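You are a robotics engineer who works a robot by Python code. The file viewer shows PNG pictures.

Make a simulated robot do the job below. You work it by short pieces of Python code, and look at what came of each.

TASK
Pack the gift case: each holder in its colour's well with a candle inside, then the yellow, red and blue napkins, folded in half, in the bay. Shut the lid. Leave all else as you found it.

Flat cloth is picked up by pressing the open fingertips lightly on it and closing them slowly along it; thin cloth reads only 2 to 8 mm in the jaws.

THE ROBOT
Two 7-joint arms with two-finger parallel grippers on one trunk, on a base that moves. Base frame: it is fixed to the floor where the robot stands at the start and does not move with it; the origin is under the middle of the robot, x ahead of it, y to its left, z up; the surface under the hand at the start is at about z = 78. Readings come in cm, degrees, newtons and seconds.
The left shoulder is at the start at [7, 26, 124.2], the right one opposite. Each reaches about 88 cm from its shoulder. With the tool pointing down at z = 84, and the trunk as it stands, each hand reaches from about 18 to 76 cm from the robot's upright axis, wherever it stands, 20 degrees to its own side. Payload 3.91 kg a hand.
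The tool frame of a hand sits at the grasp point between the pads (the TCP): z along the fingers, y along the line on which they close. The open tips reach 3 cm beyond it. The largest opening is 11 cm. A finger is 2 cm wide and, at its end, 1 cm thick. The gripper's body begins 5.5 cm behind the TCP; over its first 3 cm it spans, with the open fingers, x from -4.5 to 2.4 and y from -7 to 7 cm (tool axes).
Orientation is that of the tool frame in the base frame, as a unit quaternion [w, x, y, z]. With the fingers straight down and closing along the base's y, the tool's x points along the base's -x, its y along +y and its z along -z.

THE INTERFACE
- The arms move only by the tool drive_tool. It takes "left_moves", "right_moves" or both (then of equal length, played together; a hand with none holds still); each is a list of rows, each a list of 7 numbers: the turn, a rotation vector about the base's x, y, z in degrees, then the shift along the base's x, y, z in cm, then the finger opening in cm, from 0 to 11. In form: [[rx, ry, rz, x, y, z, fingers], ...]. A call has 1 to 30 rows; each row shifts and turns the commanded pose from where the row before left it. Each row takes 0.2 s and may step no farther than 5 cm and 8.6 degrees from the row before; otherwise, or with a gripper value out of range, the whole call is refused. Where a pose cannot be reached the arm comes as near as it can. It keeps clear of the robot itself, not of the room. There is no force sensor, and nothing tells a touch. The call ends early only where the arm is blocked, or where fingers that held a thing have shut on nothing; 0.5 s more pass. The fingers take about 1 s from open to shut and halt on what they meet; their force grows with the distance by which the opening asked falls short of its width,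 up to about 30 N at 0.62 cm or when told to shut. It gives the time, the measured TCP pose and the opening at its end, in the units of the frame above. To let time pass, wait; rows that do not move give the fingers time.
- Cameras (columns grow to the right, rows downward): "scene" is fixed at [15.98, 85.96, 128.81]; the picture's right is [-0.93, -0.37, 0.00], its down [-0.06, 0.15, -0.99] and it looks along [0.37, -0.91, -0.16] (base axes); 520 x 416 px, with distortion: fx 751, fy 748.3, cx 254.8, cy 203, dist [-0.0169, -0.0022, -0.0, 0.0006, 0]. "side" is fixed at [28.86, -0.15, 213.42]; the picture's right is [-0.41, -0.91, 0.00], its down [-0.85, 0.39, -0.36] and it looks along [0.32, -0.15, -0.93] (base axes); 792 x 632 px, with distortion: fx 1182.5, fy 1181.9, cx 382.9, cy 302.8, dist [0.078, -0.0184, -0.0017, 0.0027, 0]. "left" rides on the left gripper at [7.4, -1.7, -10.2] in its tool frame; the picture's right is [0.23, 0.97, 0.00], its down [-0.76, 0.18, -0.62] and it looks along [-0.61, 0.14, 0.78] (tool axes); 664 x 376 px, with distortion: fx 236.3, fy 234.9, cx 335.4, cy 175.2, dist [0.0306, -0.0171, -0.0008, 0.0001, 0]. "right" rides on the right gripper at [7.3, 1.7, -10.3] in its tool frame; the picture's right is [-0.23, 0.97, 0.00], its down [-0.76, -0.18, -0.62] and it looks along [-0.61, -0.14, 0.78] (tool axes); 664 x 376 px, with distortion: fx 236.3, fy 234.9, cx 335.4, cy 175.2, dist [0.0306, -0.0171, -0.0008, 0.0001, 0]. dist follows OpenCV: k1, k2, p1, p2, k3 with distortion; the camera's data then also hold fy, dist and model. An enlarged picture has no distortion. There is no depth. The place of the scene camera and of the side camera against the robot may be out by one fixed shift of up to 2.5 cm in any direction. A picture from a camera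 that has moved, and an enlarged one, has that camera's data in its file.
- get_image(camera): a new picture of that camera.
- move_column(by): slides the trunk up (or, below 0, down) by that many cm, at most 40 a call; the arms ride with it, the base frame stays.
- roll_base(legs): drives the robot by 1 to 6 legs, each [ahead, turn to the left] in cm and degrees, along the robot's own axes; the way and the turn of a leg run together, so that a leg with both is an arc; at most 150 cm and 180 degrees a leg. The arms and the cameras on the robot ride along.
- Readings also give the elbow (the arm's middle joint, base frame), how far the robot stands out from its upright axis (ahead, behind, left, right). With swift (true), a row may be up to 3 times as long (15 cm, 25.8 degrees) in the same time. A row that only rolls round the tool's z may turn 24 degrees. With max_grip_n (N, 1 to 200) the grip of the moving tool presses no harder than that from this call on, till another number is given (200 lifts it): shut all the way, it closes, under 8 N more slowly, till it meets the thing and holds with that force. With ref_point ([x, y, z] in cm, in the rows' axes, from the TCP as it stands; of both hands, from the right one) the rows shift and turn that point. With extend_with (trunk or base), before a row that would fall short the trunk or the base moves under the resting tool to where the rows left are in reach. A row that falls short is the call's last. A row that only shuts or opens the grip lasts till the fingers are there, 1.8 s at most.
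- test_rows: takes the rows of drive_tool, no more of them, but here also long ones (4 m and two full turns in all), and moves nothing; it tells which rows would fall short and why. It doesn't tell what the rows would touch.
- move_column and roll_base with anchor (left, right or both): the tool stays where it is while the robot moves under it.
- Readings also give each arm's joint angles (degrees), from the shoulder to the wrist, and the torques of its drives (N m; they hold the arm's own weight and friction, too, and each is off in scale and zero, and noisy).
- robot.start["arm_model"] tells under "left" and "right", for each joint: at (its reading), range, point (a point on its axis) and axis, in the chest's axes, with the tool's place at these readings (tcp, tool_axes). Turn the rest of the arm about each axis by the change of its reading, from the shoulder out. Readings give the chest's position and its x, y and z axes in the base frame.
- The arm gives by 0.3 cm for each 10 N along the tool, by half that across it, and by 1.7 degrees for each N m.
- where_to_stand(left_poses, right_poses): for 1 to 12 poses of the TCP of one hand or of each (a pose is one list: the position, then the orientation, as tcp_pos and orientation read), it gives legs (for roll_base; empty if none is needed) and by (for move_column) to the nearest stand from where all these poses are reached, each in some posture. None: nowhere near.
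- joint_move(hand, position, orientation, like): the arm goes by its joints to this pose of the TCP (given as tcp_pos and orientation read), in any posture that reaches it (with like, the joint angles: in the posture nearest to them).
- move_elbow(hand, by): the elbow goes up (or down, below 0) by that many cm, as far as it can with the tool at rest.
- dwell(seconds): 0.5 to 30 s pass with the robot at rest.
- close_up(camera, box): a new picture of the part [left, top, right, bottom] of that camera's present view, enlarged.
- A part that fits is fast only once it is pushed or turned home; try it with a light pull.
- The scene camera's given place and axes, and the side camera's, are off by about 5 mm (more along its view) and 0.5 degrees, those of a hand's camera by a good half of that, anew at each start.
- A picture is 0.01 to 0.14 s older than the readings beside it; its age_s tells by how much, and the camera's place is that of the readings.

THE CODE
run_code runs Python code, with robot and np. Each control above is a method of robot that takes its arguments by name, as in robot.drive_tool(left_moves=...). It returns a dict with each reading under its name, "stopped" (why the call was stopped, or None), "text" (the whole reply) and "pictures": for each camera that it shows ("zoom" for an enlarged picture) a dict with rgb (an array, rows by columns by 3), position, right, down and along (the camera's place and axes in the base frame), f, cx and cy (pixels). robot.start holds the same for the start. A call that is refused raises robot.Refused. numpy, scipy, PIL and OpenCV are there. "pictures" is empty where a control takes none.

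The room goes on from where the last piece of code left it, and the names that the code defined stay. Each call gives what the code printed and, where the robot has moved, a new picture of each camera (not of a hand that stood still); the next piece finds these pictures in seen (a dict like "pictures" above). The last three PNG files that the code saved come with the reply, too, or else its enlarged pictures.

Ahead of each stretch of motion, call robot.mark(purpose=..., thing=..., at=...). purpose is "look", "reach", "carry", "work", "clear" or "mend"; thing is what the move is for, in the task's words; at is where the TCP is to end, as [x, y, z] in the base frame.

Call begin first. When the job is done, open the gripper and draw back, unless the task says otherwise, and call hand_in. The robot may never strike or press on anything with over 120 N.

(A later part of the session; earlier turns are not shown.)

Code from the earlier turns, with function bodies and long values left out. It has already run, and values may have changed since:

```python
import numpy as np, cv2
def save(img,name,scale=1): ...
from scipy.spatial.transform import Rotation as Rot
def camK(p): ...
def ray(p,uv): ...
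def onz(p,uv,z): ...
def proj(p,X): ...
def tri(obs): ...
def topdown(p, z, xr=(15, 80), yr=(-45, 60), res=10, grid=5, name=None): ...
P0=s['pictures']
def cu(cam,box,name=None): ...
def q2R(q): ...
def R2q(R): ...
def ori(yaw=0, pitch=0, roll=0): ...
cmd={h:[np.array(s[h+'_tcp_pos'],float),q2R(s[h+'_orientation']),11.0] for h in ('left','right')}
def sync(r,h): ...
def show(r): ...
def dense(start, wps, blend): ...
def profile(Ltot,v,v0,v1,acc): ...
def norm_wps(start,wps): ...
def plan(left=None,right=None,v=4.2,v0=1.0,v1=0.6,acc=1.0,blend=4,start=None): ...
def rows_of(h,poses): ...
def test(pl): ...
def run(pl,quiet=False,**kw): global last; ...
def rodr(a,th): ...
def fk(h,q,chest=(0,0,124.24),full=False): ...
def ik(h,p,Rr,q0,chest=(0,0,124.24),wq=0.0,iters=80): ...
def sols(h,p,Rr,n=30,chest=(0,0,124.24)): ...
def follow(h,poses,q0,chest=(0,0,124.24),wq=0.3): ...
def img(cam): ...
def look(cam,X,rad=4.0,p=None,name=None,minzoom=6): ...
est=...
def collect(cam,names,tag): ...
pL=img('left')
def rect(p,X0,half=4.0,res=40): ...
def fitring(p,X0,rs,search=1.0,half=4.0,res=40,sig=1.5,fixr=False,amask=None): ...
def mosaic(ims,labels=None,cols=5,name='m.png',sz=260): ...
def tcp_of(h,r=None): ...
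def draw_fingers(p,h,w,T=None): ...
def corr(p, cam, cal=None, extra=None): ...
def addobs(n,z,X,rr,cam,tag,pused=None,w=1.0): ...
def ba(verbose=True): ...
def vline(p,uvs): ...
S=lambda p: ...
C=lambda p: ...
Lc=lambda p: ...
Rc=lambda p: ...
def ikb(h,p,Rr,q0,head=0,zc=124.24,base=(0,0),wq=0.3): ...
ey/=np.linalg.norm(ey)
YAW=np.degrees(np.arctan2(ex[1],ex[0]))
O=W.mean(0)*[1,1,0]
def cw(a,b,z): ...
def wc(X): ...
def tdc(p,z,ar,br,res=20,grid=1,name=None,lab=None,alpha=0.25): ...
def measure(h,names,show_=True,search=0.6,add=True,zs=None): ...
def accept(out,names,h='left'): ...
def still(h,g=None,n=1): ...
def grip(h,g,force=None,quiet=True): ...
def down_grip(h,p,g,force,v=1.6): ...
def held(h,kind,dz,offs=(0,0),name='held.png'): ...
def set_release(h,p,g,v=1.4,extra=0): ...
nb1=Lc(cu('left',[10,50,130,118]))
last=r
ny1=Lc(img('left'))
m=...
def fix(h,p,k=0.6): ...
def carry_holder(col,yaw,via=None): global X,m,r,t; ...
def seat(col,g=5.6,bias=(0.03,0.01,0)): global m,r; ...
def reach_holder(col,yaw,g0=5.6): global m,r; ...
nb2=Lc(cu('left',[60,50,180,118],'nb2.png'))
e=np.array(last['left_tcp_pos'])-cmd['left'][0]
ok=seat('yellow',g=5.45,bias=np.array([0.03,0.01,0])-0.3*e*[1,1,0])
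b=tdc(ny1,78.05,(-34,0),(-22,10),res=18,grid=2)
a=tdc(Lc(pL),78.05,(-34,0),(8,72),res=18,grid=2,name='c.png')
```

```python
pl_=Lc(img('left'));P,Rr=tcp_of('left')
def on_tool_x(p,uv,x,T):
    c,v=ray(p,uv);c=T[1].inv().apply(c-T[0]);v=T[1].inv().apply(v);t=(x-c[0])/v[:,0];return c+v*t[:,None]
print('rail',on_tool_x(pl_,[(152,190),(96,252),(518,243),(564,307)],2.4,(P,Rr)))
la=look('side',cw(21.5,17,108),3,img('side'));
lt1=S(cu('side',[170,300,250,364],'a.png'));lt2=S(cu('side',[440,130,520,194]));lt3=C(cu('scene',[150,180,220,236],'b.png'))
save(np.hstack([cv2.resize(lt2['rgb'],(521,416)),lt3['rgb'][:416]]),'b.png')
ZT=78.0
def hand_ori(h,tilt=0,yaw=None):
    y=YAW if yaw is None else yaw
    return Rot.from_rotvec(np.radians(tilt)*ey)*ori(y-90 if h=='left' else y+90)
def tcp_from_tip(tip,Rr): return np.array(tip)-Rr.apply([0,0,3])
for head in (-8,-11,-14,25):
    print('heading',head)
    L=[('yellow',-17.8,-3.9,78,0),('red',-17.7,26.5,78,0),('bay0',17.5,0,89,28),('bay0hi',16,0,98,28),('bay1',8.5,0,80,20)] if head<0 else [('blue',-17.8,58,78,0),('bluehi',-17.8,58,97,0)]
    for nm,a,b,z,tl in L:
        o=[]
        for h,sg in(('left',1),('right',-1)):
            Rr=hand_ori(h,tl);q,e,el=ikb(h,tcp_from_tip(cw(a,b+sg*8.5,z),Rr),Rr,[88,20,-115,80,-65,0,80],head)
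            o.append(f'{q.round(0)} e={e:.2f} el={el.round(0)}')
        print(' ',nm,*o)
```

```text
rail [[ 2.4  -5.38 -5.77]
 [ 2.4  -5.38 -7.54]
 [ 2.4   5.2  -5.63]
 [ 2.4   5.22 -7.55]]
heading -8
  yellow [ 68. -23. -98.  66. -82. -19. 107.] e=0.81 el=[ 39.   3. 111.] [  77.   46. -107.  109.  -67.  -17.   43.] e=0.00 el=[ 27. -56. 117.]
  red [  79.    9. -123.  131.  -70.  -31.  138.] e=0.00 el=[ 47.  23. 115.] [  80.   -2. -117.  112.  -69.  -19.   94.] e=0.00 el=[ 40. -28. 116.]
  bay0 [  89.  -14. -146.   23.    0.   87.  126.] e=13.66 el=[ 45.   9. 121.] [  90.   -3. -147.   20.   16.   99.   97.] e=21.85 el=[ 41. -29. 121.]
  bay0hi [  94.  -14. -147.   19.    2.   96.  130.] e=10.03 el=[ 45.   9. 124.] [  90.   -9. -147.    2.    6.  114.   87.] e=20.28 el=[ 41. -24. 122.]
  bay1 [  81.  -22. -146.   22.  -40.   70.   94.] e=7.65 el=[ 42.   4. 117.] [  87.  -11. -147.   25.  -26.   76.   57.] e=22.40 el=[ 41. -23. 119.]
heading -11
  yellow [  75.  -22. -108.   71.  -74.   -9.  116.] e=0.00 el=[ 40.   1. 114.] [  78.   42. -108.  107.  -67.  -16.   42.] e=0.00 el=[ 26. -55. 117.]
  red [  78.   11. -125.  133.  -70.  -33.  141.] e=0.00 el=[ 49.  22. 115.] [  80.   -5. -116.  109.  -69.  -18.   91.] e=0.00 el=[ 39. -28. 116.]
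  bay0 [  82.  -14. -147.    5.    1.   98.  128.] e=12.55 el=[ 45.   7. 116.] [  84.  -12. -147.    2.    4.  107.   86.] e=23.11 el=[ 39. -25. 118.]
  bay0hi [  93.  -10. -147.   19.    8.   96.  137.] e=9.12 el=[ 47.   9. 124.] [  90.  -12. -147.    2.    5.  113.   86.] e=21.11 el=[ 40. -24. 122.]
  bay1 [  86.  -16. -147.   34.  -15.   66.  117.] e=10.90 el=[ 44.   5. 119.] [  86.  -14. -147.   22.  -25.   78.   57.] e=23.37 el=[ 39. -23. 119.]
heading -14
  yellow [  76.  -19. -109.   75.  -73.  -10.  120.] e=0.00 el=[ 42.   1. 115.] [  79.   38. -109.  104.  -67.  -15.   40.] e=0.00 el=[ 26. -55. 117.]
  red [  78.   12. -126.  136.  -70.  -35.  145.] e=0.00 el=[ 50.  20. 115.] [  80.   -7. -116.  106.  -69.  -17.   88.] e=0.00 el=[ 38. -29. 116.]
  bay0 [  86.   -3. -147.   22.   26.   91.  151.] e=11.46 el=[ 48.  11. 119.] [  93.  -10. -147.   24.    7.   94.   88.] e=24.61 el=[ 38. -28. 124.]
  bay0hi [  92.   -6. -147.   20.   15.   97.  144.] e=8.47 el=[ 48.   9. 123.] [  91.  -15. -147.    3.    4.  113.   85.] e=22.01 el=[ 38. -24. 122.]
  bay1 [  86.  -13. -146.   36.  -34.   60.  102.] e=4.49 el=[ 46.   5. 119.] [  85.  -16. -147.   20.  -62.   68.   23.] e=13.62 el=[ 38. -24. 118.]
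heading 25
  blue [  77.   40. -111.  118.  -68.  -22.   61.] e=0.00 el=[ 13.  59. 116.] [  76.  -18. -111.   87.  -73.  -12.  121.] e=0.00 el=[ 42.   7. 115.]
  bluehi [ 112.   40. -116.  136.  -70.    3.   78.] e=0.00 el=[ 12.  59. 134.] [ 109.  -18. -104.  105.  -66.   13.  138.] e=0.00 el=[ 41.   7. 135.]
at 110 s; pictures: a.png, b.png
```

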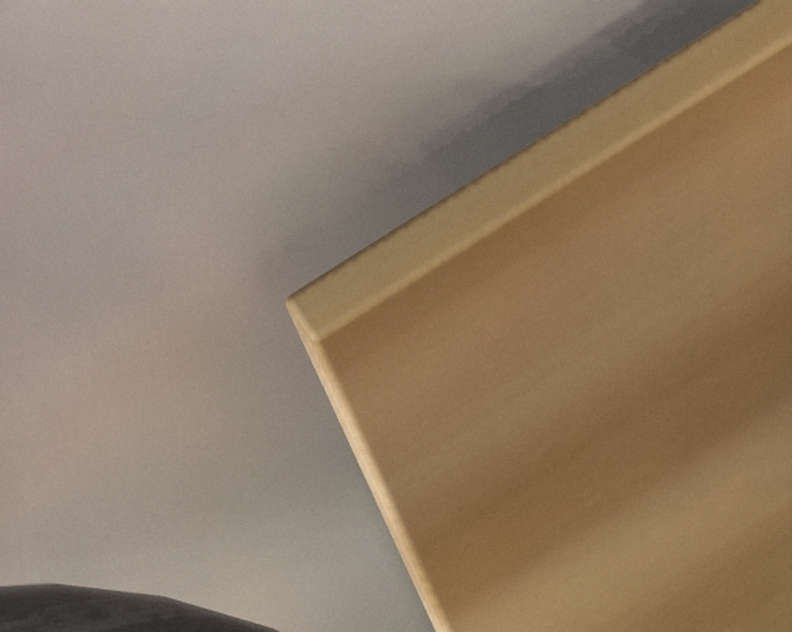

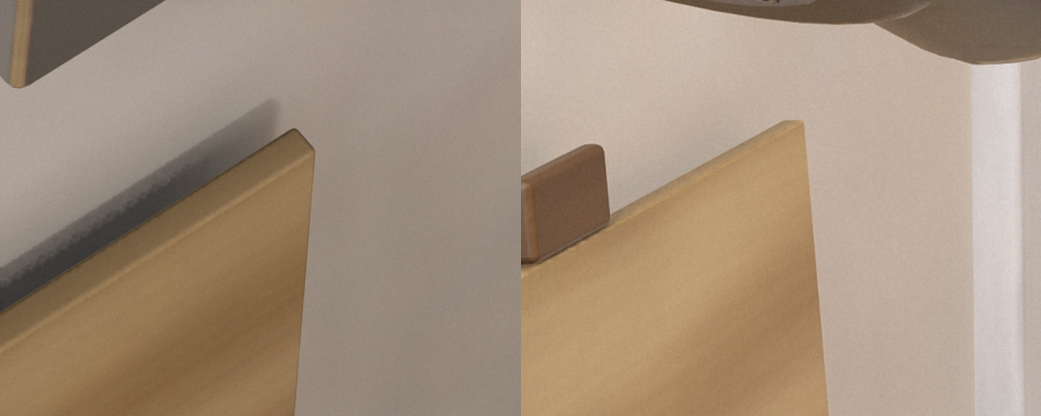

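```python
Xl,e=tri([(lt2,(315*792/521,151*632/416)),(lt3,(804-521,121))]);print('lid top right inner',wc(Xl),e,'lid top left inner',wc(onz(lt1,(322,341),Xl[2])),'outer',wc(onz(lt1,(287,300),Xl[2]-0.05)))
print('tab',wc(np.array([74.7,-15.59,109.71])),wc(np.array([75.49,-20.31,109.72])))
def hand_ori(h,tilt=0,yaw=None):
    y=YAW if yaw is None else yaw
    return Rot.from_rotvec(-np.radians(tilt)*ey)*ori(y-90 if h=='left' else y+90)
for head in (-8,-11,-14):
    print('heading',head)
    for nm,a,b,z,tl in [('bay0',17.5,0,89,28),('bay0hi',16,0,98,28),('bay1',8.5,0,80,22),('bay2',6,0,90,22)]:
        o=[]
        for h,sg in(('left',1),('right',-1)):
            Rr=hand_ori(h,tl);q,e,el=ikb(h,tcp_from_tip(cw(a,b+sg*8.5,z),Rr),Rr,[88,20,-115,80,-65,0,80],head)
            o.append(f'{q.round(0)} e={e:.2f} el={el.round(0)}')
        print(' ',nm,*o)
```

```text
lid top right inner [ 21.59 -17.01 107.99] [0.03, 0.03] lid top left inner [ 21.5   17.05 107.99] outer [ 22.07  17.11 107.94]
tab [ 22.07   2.38 109.71] [ 22.01  -2.41 109.72]
heading -8
  bay0 [ 78. -14. -79.  34. -72. -42.  57.] e=0.00 el=[ 44.   8. 117.] [ 80.  18. -88.  57. -57. -16.  14.] e=0.00 el=[ 38. -41. 118.]
  bay0hi [  98.  -14. -109.   50.  -76.   -9.   84.] e=0.00 el=[ 44.   8. 128.] [ 93.  22. -96.  69. -62.  -9.  28.] e=0.00 el=[ 38. -43. 126.]
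  bay1 [ 70. -13. -87.  45. -74. -40.  71.] e=0.00 el=[ 43.   8. 112.] [ 71.  26. -88.  72. -57. -23.  19.] e=0.00 el=[ 34. -45. 113.]
  bay2 [  93.  -15. -112.   68.  -75.  -10.  102.] e=0.00 el=[ 44.   7. 125.] [ 87.  31. -99.  89. -62. -16.  37.] e=0.00 el=[ 35. -48. 122.]
heading -11
  bay0 [ 82.  -9. -93.  43. -74. -31.  71.] e=0.00 el=[ 46.   8. 119.] [ 80.  13. -87.  51. -57. -14.  11.] e=0.00 el=[ 37. -39. 118.]
  bay0hi [ 100.  -10. -112.   58.  -75.   -8.   90.] e=0.00 el=[ 46.   8. 129.] [ 92.  17. -95.  63. -61.  -8.  25.] e=0.00 el=[ 37. -42. 126.]
  bay1 [ 74. -10. -96.  52. -74. -33.  82.] e=0.00 el=[ 45.   8. 114.] [ 71.  21. -88.  67. -57. -22.  16.] e=0.00 el=[ 34. -44. 113.]
  bay2 [  95.  -11. -114.   73.  -74.  -10.  107.] e=0.00 el=[ 46.   7. 126.] [ 87.  27. -99.  85. -62. -15.  35.] e=0.00 el=[ 34. -47. 122.]
heading -14
  bay0 [  85.   -5. -101.   51.  -74.  -25.   80.] e=0.00 el=[ 48.   9. 120.] [ 80.   7. -87.  43. -56. -12.   6.] e=0.00 el=[ 36. -37. 118.]
  bay0hi [ 101.   -5. -114.   64.  -74.   -7.   95.] e=0.00 el=[ 47.   8. 130.] [ 92.  11. -95.  57. -61.  -6.  21.] e=0.00 el=[ 36. -40. 125.]
  bay1 [  76.   -6. -102.   59.  -74.  -28.   89.] e=0.00 el=[ 46.   8. 115.] [ 71.  16. -88.  62. -57. -20.  13.] e=0.00 el=[ 33. -43. 113.]
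  bay2 [  96.   -8. -115.   78.  -74.  -10.  111.] e=0.00 el=[ 47.   7. 127.] [ 87.  22. -98.  81. -62. -14.  32.] e=0.00 el=[ 33. -47. 122.]
at 110 s; pictures: none, as the robot has not moved
```

```python
gl=cw(-17.8,4.6,90);Rl=hand_ori('left')
pl=plan(left=[(cmd['left'][0]+[0,0,5.5],None,5.45),(gl,Rl,5.6)],blend=[2])
tt=robot.test_rows(left_moves=rows_of('left',pl['left']))['text'];print(len(pl['left']),tt)
assert 'every row' in tt
robot.mark(purpose='reach',thing='yellow napkin',at=cw(-17.8,4.6,81).tolist())
r=run(pl)
r=robot.roll_base(legs=[[0,27.5]],anchor='left');last=r;print(r['text'])
for h in('left','right'):sync(r,h)
pl_=Lc(img('left'))
tdc(pl_,78.05,(-34,0),(-22,16),res=22,grid=2,name='b.png')
```

```text
16 every row is in reach
t 113.9 stopped None
left [35.05, -20.42, 89.98] err [-0.02  0.09 -0.02] rot err [ 0.01 -0.16  0.12] w 5.46 q [93.0, 9.4, -111.8, 117.8, -69.7, -7.2, 158.8] elb [53.0, -8.0, 125.1]
right [8.37, -62.24, 120.53] err [0.04 0.03 0.01] rot err [-0.04 -0.11  0.11] w 11.0 q [-30.2, 139.4, 35.9, 102.9, -73.4, 38.5, 136.9] elb [-14.8, -52.9, 148.9]
chest [-0.01, -0.04, 124.25] base [0.05, -0.08, -41.7]
time: 119.0
left_tcp_pos: [34.94, -20.73, 89.91]
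left_orientation: [-0.003, 0.643, 0.765, 0.001]
left_gripper_width: 5.46
left_joint angles: [93.4, -19.6, -110.8, 88.1, -68.3, 4.1, 132.5]
left_joint torques: [17.62, 1.55, 5.11, 0.19, 0.01, -0.06, 0.1]
left_elbow: [43.0, -0.4, 125.1]
right_tcp_pos: [35.79, -51.6, 120.51]
right_orientation: [0.0, 0.129, 0.992, 0.001]
right_gripper_width: 11.0
right_joint angles: [-30.0, 139.7, 35.6, 102.8, -73.2, 38.8, 136.9]
right_joint torques: [14.41, 10.72, 7.43, -5.69, -0.01, 0.03, 0.0]
right_elbow: [10.9, -53.7, 148.9]
trunk travel left (down, up): [-75.1, 18.9]
robot x, y, heading: [0.25, 0.02, -14.8]
stands out: [53.0, 28.0, 33.0, 58.0]
chest position: [0.01, -0.05, 124.12]
chest axes: [[0.967, -0.2549, -0.0001], [0.2549, 0.967, 0.0003], [0.0, -0.0004, 1.0]]
at 119 s; pictures: scene, right, left, side, b.png
```

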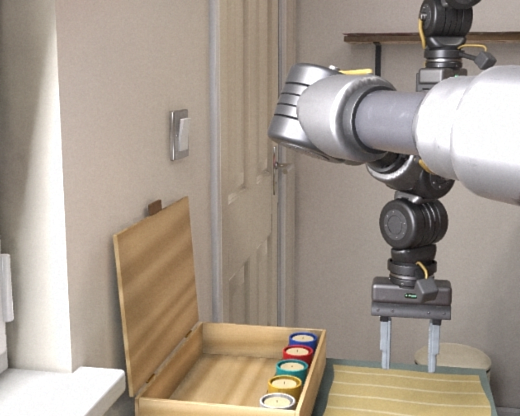

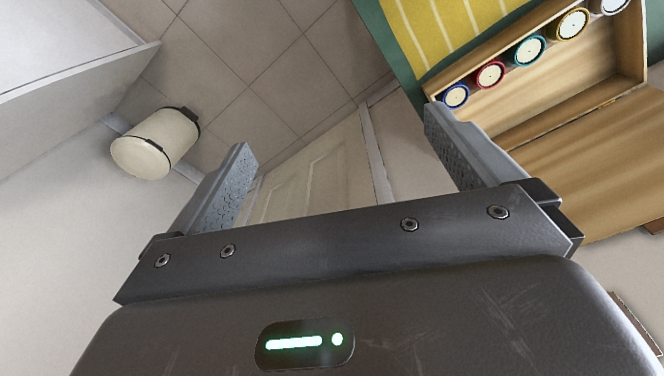

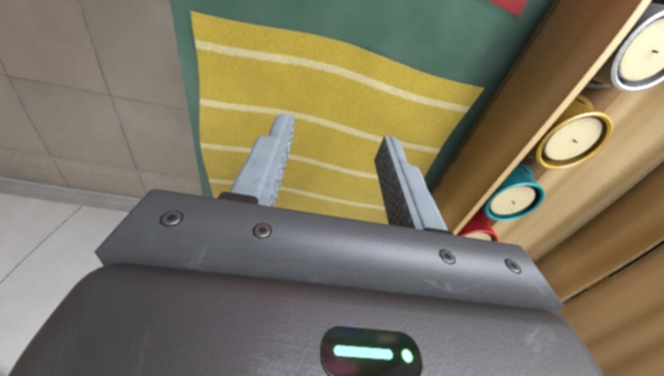

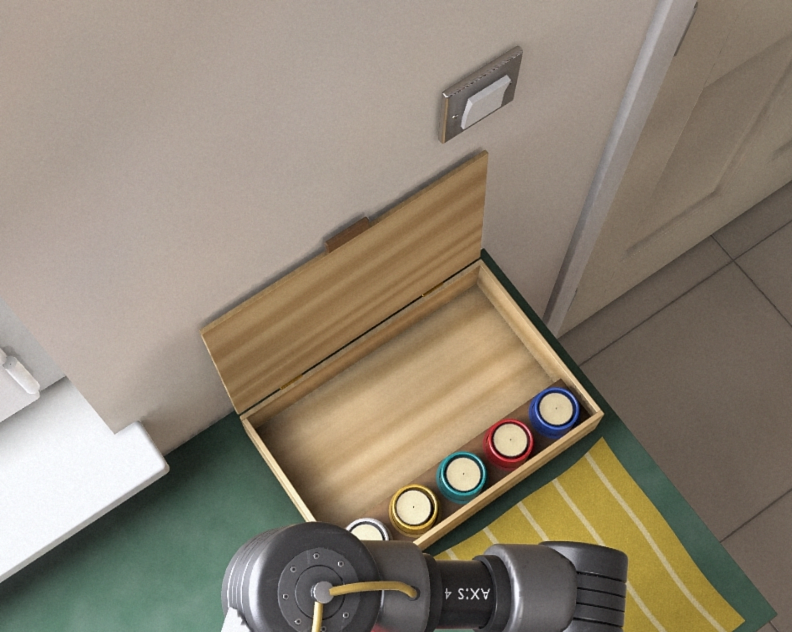

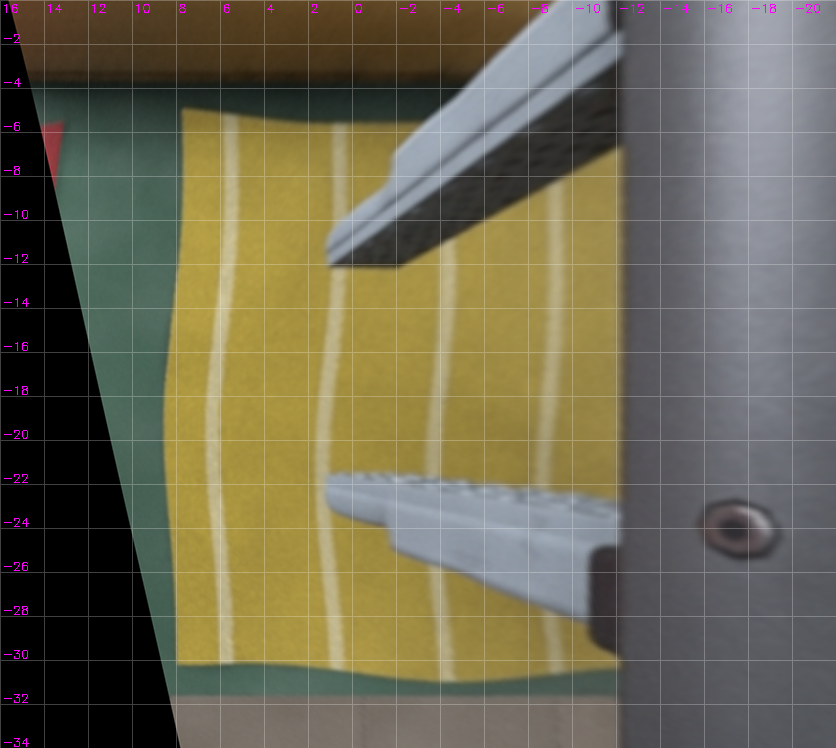

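```python
head=last['robot x, y, heading'][2]
gr=cw(-17.87,-12.5,90);Rr_=hand_ori('right')
qg,e,el=ikb('right',gr,Rr_,[93,38,-112,110,-68,0,50],head,wq=0);print(qg,e,el)
q0=np.array(last['right_joint angles']);Z=Rot.from_euler('z',head,degrees=True)
for t_ in np.linspace(0,1,11):
    P,Rt,pts,ax=fk('right',q0+(qg-q0)*t_,full=True)
    print(round(t_,1),Z.apply(P).round(0),'dir',Z.apply(Rt[:,2]),'elbow',Z.apply(pts[3]).round(0),'wrist',Z.apply(pts[5]).round(0))
```

```text
[  93.88   37.53 -113.46  113.02  -69.31   -5.22   48.82] 0.00018932926160866668 [ 25.5  -55.14 125.17]
0.0 [ 36. -52. 121.] dir [ 0.  0. -1.] elbow [ 11. -54. 149.] wrist [ 36. -52. 140.]
0.1 [ 30. -60. 120.] dir [ 0.08  0.   -1.  ] elbow [  3. -57. 147.] wrist [ 28. -60. 139.]
0.2 [ 24. -65. 116.] dir [ 0.14  0.05 -0.99] elbow [ -4. -60. 143.] wrist [ 21. -66. 134.]
0.3 [ 20. -66. 109.] dir [ 0.18  0.14 -0.97] elbow [ -8. -62. 136.] wrist [ 17. -68. 127.]
0.4 [ 20. -63. 102.] dir [ 0.2   0.25 -0.95] elbow [ -8. -64. 129.] wrist [ 16. -68. 120.]
0.5 [ 22. -59.  95.] dir [ 0.18  0.35 -0.92] elbow [ -6. -64. 123.] wrist [ 19. -65. 113.]
0.6 [ 26. -52.  91.] dir [ 0.14  0.43 -0.89] elbow [ -1. -64. 118.] wrist [ 23. -60. 108.]
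0.7 [ 30. -46.  89.] dir [ 0.07  0.44 -0.9 ] elbow [  6. -64. 116.] wrist [ 29. -54. 106.]
0.8 [ 33. -40.  88.] dir [ 0.    0.38 -0.93] elbow [ 13. -62. 116.] wrist [ 33. -47. 106.]
0.9 [ 36. -37.  88.] dir [-0.03  0.23 -0.97] elbow [ 20. -59. 120.] wrist [ 36. -42. 107.]
1.0 [ 38. -37.  90.] dir [-0.  0. -1.] elbow [ 25. -55. 125.] wrist [ 38. -37. 109.]
at 119 s; pictures: none, as the robot has not moved
```

```python
robot.mark(purpose='reach',thing='yellow napkin',at=cw(-17.87,-12.5,81).tolist())
r=robot.joint_move(hand='right',position=gr.tolist(),orientation=R2q(Rr_),like=qg.round(1).tolist());last=r
sync(r,'right');show(r)
pr_=Rc(img('right'))
tdc(pr_,78.05,(-34,0),(-22,16),res=22,grid=2,name='b.png')
```

```text
t 124.0 stopped None
left [34.94, -20.71, 89.91] err [0.   0.02 0.  ] rot err [0. 0. 0.] w 5.46 q [93.3, -19.6, -110.8, 88.0, -68.3, 4.1, 132.5] elb [43.0, -0.4, 125.1]
right [37.99, -37.35, 89.96] err [0. 0. 0.] rot err [0. 0. 0.] w 11.0 q [92.4, 38.0, -110.8, 113.1, -71.6, -5.9, 49.1] elb [25.4, -55.3, 124.4]
chest [0.01, -0.01, 124.16] base [0.25, 0.03, -14.8]
at 124 s; pictures: scene, right, side, b.png
```

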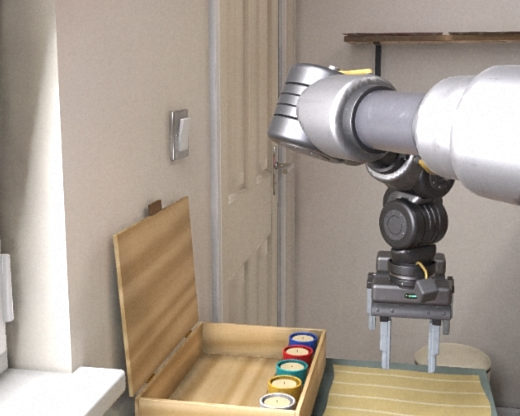

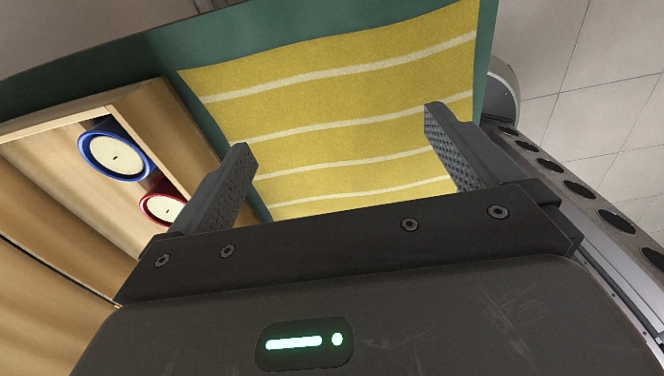

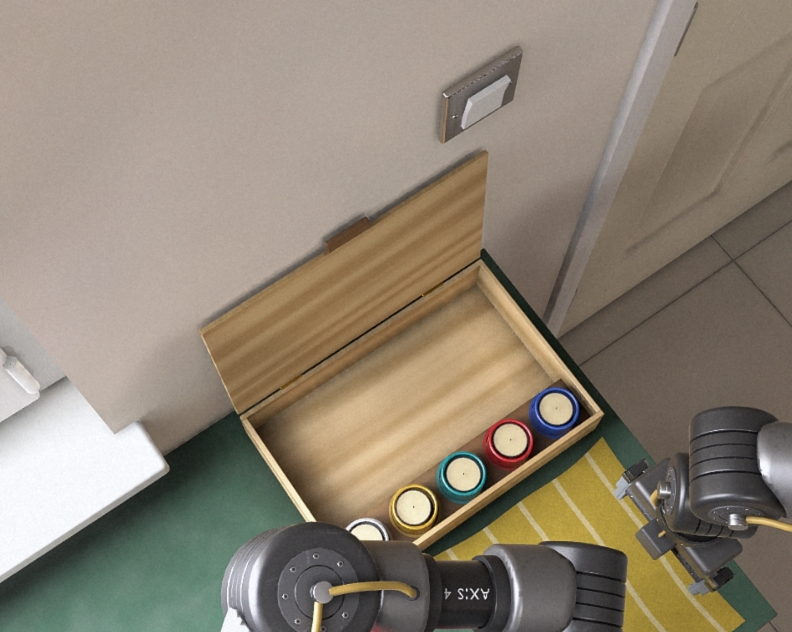

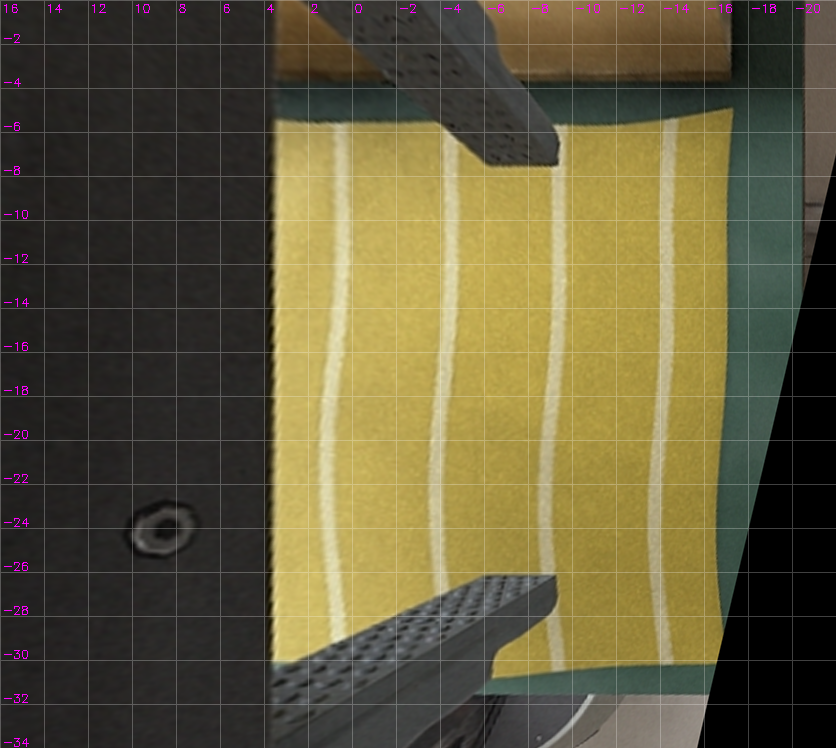

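```python
OPEN=5.2
def both(fl,fr,**kw): return plan(left=fl,right=fr,**kw)
gl=cw(-17.72,4.4,80.82);gr=cw(-17.87,-12.8,80.82)
tq0={h:np.array(last[h+'_joint torques']) for h in('left','right')}
pl=both([(gl+[0,0,1.5],hand_ori('left'),OPEN),(gl,None,None)],[(gr+[0,0,1.5],hand_ori('right'),OPEN),(gr,None,None)],v=2.0,v0=0.6,v1=0.15,acc=0.3,blend=0)
print(len(pl['left']))
r=run(pl,max_grip_n=200)
for h in('left','right'): print(h,r[h+'_joint torques'],tq0[h],wc(r[h+'_tcp_pos']))
a=cu('left',[250,80,430,182]);b=cu('right',[250,80,430,182]);save(np.hstack([a['rgb'],b['rgb']]),'a.png')
```

```text
9
t 126.3 stopped None
left [35.16, -20.72, 81.13] err [-0.02 -0.03  0.31] rot err [-0.15 -0.18  0.12] w 5.15 q [80.4, -20.2, -115.1, 77.8, -66.8, -4.5, 124.3] elb [42.1, -0.4, 117.1]
right [38.17, -37.68, 81.15] err [ 0.07 -0.03  0.33] rot err [-0.15 -0.18  0.03] w 5.15 q [81.6, 36.2, -113.0, 103.1, -64.1, -12.9, 40.4] elb [25.7, -54.4, 118.3]
chest [-0.08, 0.04, 124.19] base [0.25, 0.02, -14.8]
left [15.95, -1.1, 3.89, 0.4, 0.16, 0.07, 0.14] [18.27  1.82  5.43 -0.71  0.01  0.05  0.08] [-17.75   4.38  81.13]
right [15.73, 0.41, 7.07, 2.62, 0.34, 0.15, 0.05] [18.01 -0.38  9.6   0.21 -0.06 -0.05 -0.06] [-17.81 -12.85  81.15]
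at 126 s; pictures: scene, right, left, side, a.png
```

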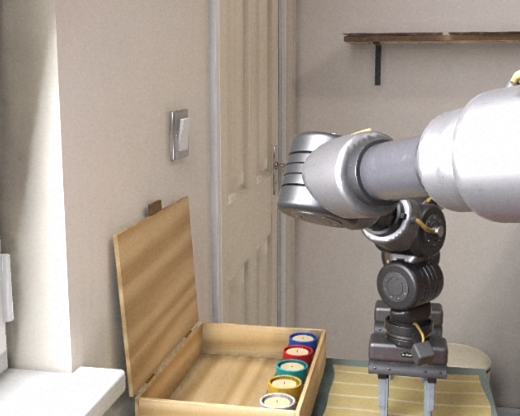

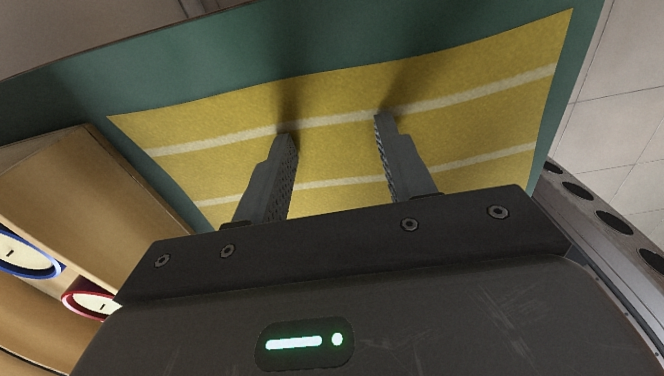

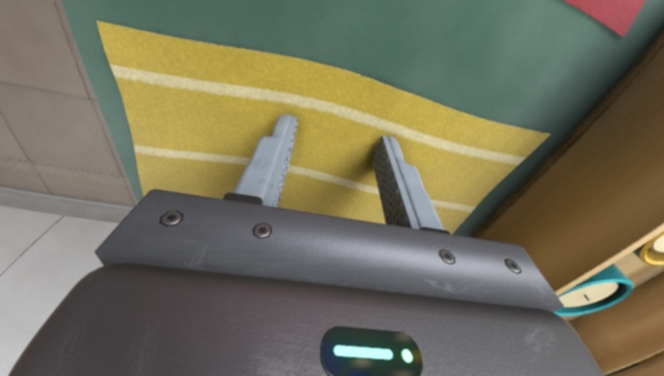

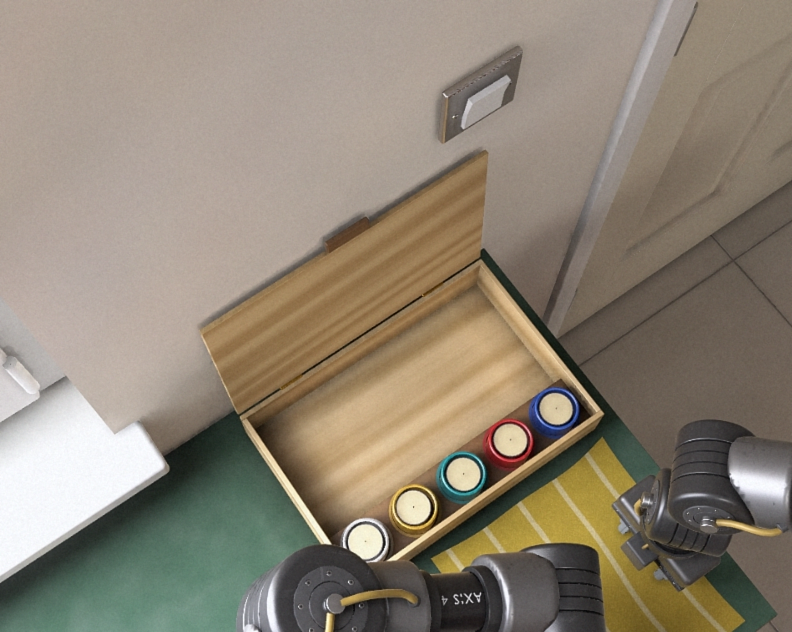

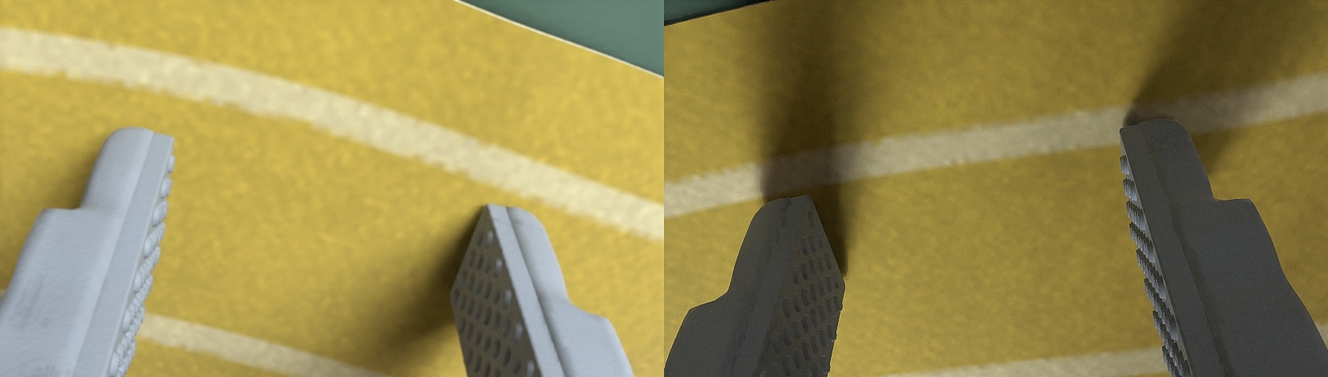

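```python
def close_slow(g0,step=0.45):
    gs=list(np.arange(g0-step,0.5,-step))+[0,0]
    return run({h:[(cmd[h][0].copy(),cmd[h][1],g) for g in gs] for h in('left','right')})
robot.mark(purpose='work',thing='yellow napkin',at=cw(-17.8,-4.2,81).tolist())
r=close_slow(OPEN)
a=cu('left',[220,40,460,176]);b=cu('right',[220,40,460,176]);save(np.hstack([a['rgb'],b['rgb']]),'a.png')
c=cu('scene',[320,310,470,416],'b.png')
```

```text
t 131.7 stopped None
left [35.14, -20.73, 81.13] err [-0.04 -0.04  0.31] rot err [ 0.19 -0.31  0.28] w 0.2 q [80.4, -20.4, -115.1, 77.4, -67.2, -4.3, 124.3] elb [42.0, -0.6, 117.1]
right [38.07, -37.67, 81.15] err [-0.03 -0.02  0.33] rot err [ 0.15  0.18 -0.04] w 0.2 q [81.5, 36.4, -112.8, 103.1, -64.0, -12.5, 40.2] elb [25.6, -54.5, 118.2]
chest [-0.1, 0.05, 124.16] base [0.25, 0.03, -14.8]
at 132 s; pictures: scene, right, left, side, a.png, b.png
```

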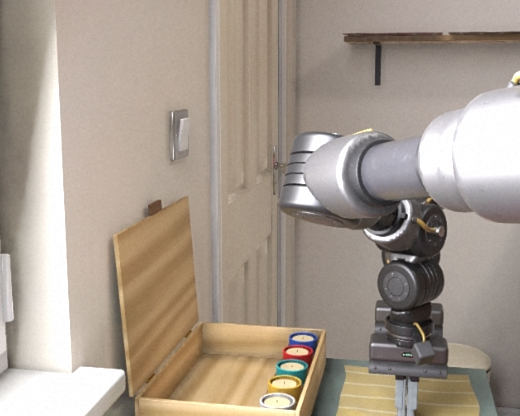

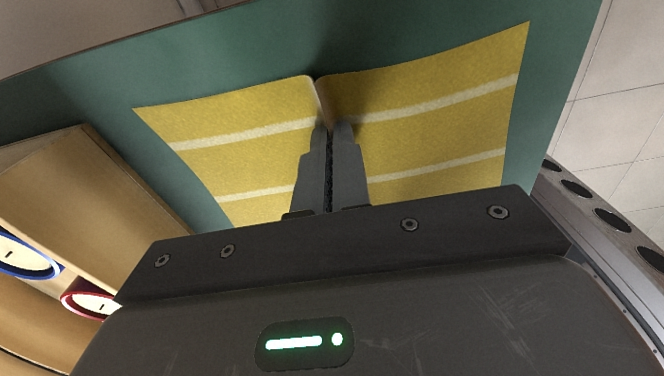

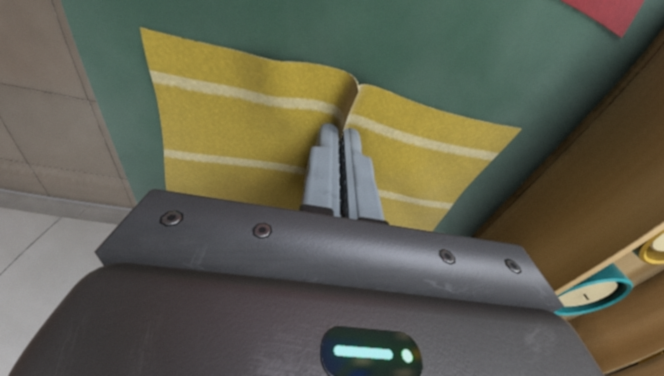

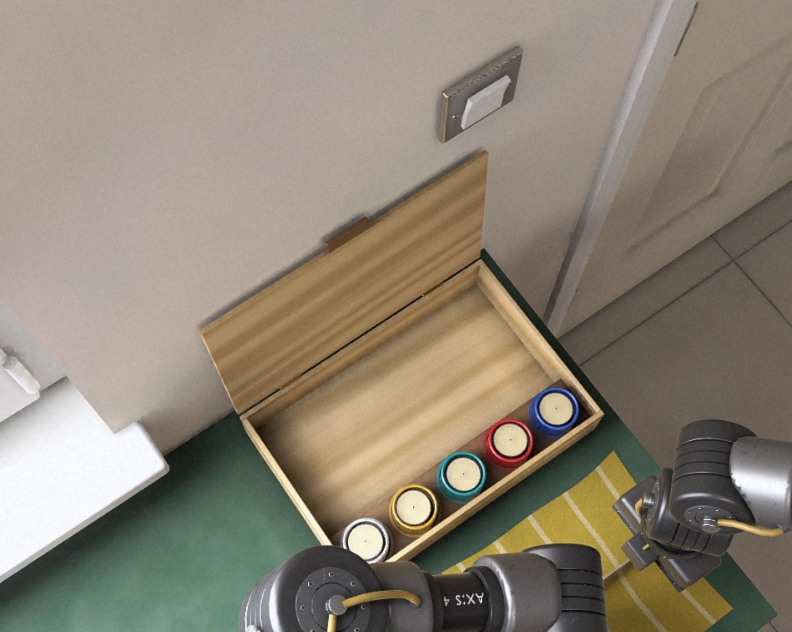

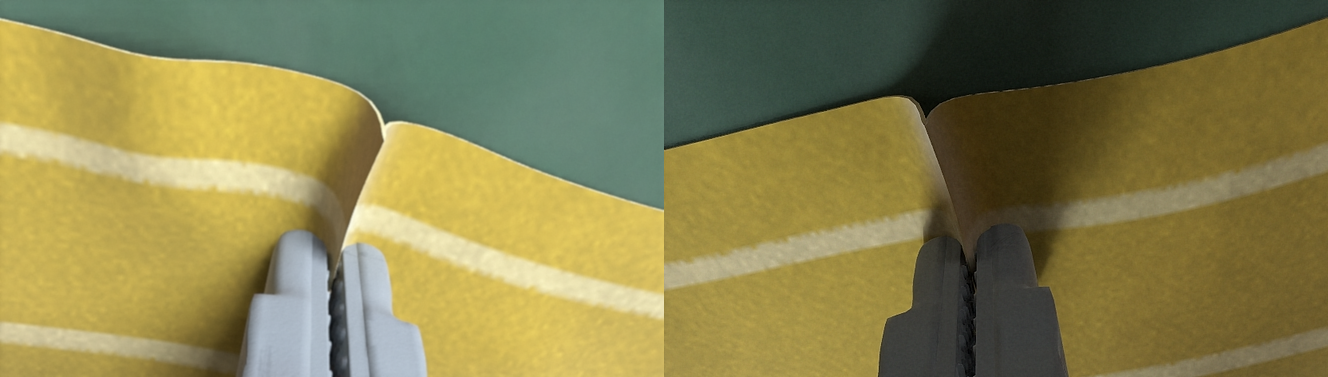

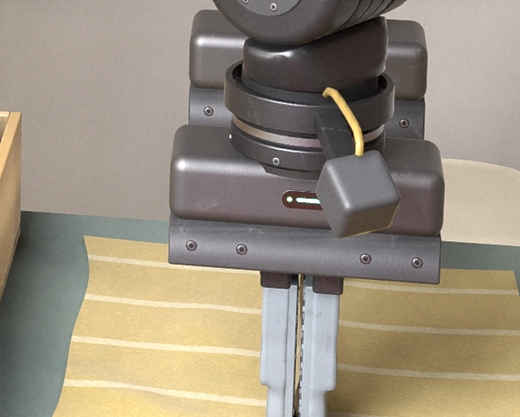

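```python
a=tdc(Lc(img('left')),78.1,(-32,-2),(-2,12),res=26,grid=1);b=tdc(Rc(img('right')),78.1,(-32,-2),(-20,-6),res=26,grid=1)
save(np.hstack([a,b]),'a.png')
```

```text
at 132 s; pictures: a.png
```

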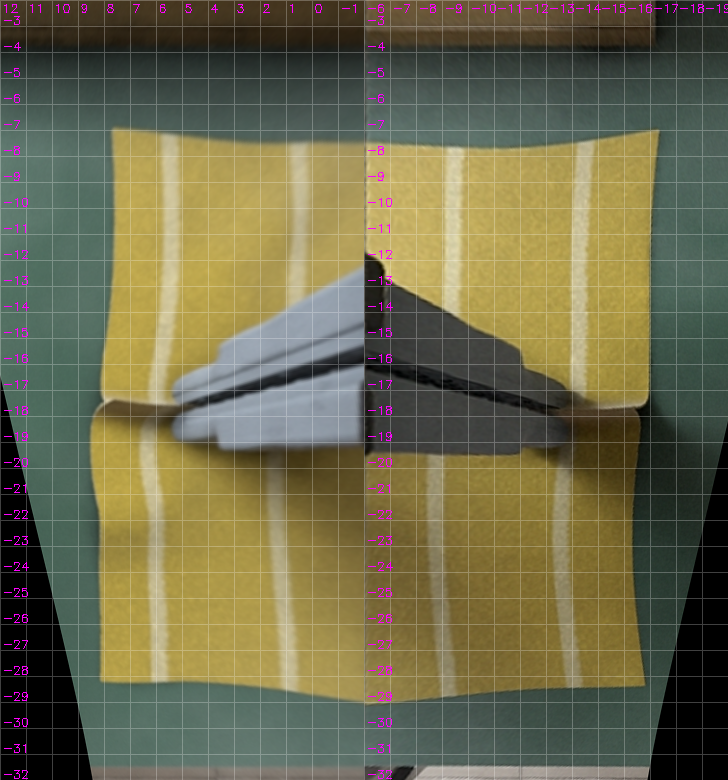

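```python
HS=8.6
def wp2(a,bc,z,tilt,g=None,hs=None,da=(0,0)):
    o={}
    for h,sg,d in(('left',1,da[0]),('right',-1,da[1])):
        Rr=hand_ori(h,tilt);o[h]=(tcp_from_tip(cw(a+d,bc+sg*(hs or HS),z),Rr),Rr,g)
    return o
def plan2(ws,**kw): return plan(left=[w['left'] for w in ws],right=[w['right'] for w in ws],**kw)
def ok2(pl):
    tt=robot.test_rows(**{h+'_moves':rows_of(h,p[:30]) for h,p in pl.items()})['text'];print(len(pl['left']),tt);return 'every row' in tt and 'fall short' not in tt
pl=plan2([wp2(-17.8,-4.2,90,0),wp2(-14,-3.2,97,8)],v=2.2,v0=0.5,v1=0.6,acc=0.4,blend=3)
assert ok2(pl)
robot.mark(purpose='carry',thing='yellow napkin',at=cw(8,0,83).tolist())
r=run(pl)
c=cu('scene',[300,250,520,416],'b.png')
```

```text
13 every row is in reach
t 134.8 stopped None
left [38.33, -19.07, 99.96] err [ 0.07  0.05 -0.01] rot err [0.07 0.19 0.07] w 0.2 q [109.7, -17.6, -108.0, 95.7, -70.3, 11.1, 137.8] elb [42.1, 1.1, 135.0]
right [41.4, -36.0, 100.0] err [0.08 0.05 0.03] rot err [ 0.1  -0.13  0.06] w 0.2 q [105.5, 38.5, -108.7, 118.1, -71.6, 0.0, 53.5] elb [24.3, -55.3, 131.49]
chest [0.05, 0.0, 124.09] base [0.25, 0.03, -14.8]
at 135 s; pictures: scene, right, left, side, b.png
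```

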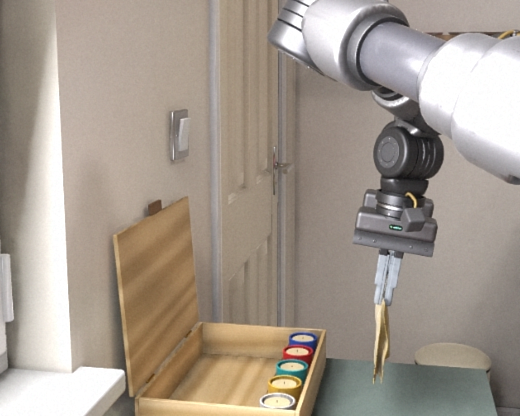

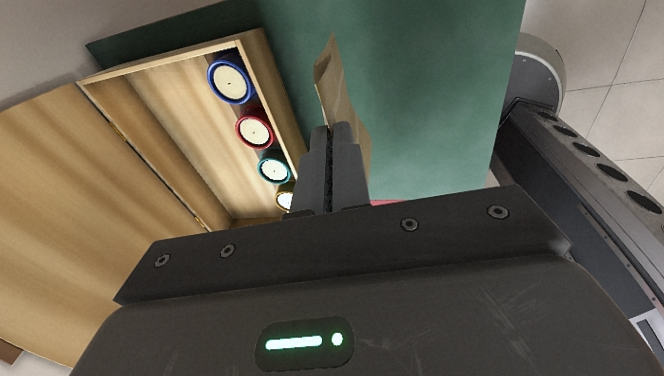

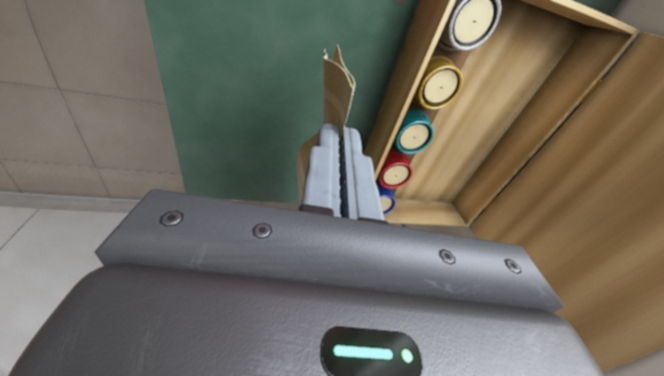

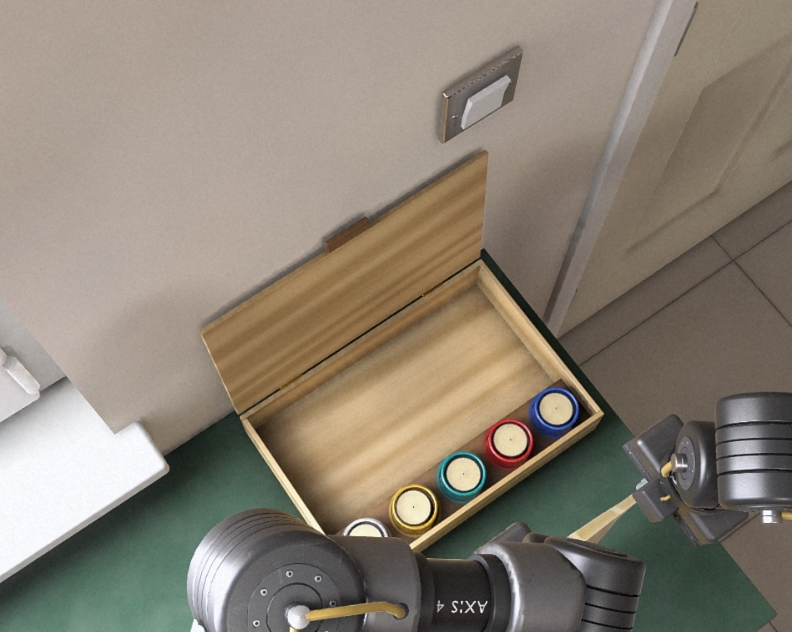

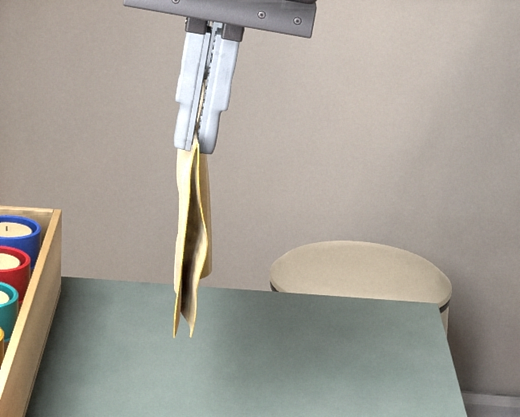

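```python
def on_b(p,uv,b):
    c,v=ray(p,uv);t=(b-(c-O)@ey)/(v@ey);return wc(c+v*t[:,None])
print(on_b(C(c),[(175,337),(191,337),(209,277)],9.3),on_b(C(c),[(209,277)],-15.7))
pl=plan2([wp2(3,-0.5,98,22),wp2(16.8,0,97,28),wp2(17.3,0,90.6,28)],v=3.0,v0=0.6,v1=0.3,acc=0.4,blend=[5,4])
assert ok2(pl)
r=run(pl)
c=cu('scene',[120,290,300,416],'b.png')
```

```text
[[-13.24   9.3   86.14]
 [-14.19   9.3   86.22]
 [-15.15   9.3   90.08]] [[-14.76 -15.7   80.5 ]]
18 every row is in reach
t 139.7 stopped None
left [67.6, -10.54, 93.25] err [0.09 0.03 0.  ] rot err [ 0.11 -0.08  0.04] w 0.2 q [96.1, -6.6, -123.6, 60.9, -64.9, -6.7, 95.8] elb [47.7, 7.2, 126.3]
right [70.69, -27.53, 93.25] err [ 0.11 -0.04  0.  ] rot err [-0.05 -0.2   0.41] w 0.2 q [89.4, 5.2, -110.9, 48.9, -47.2, 2.2, 23.9] elb [36.7, -37.09, 122.5]
chest [0.05, -0.02, 124.06] base [0.25, 0.03, -14.8]
at 140 s; pictures: scene, right, left, side, b.png
```

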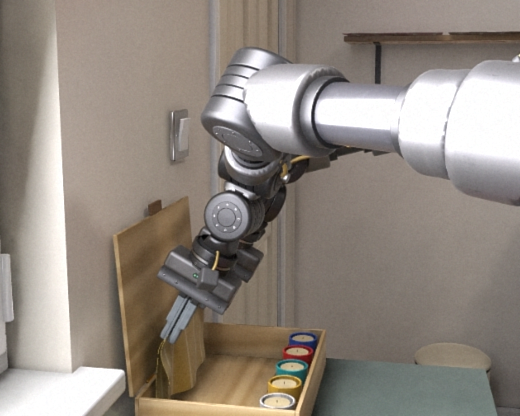

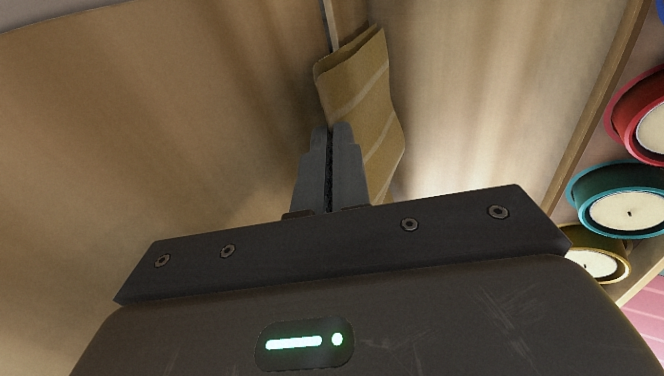

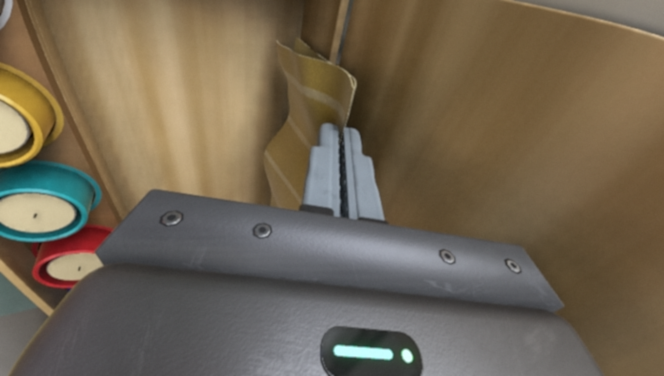

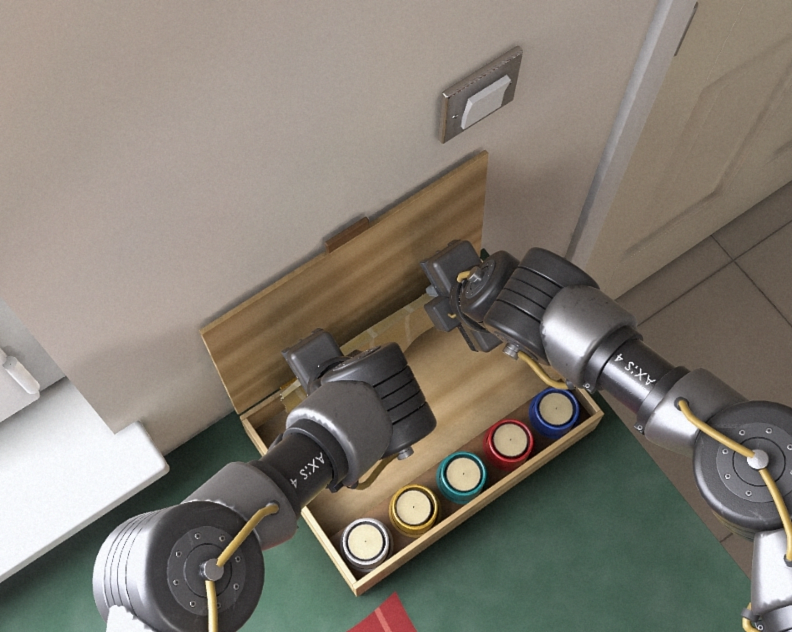

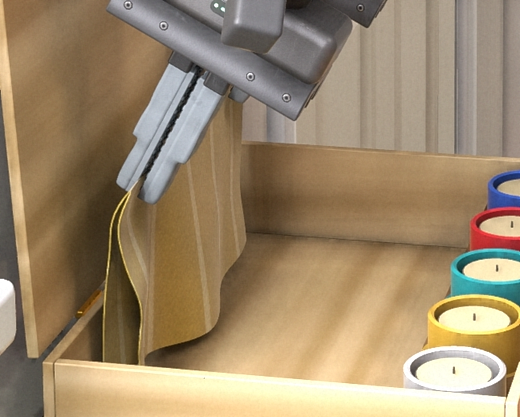

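```python
pl=plan2([wp2(16.2,0,89.1,28),wp2(7.0,0,79.8,21)],v=1.3,v0=0.5,v1=0.3,acc=0.3,blend=1)
assert ok2(pl)
r=run(pl)
c=cu('scene',[130,320,310,416],'b.png')
d=cu('side',[230,250,620,600],'a.png')
```

```text
14 every row is in reach
t 143.7 stopped None
left [57.74, -12.26, 82.64] err [0.04 0.09 0.04] rot err [-0.16 -0.2   0.01] w 0.2 q [85.8, -8.6, -122.9, 68.0, -63.7, -12.8, 105.4] elb [46.9, 6.0, 119.7]
right [60.88, -29.24, 82.77] err [0.11 0.03 0.17] rot err [ 0.33 -0.07  0.43] w 0.2 q [82.5, 14.7, -113.4, 68.2, -45.2, -8.0, 29.2] elb [34.0, -42.9, 117.9]
chest [-0.01, -0.0, 124.06] base [0.25, 0.03, -14.8]
at 144 s; pictures: scene, right, left, side, b.png, a.png
```

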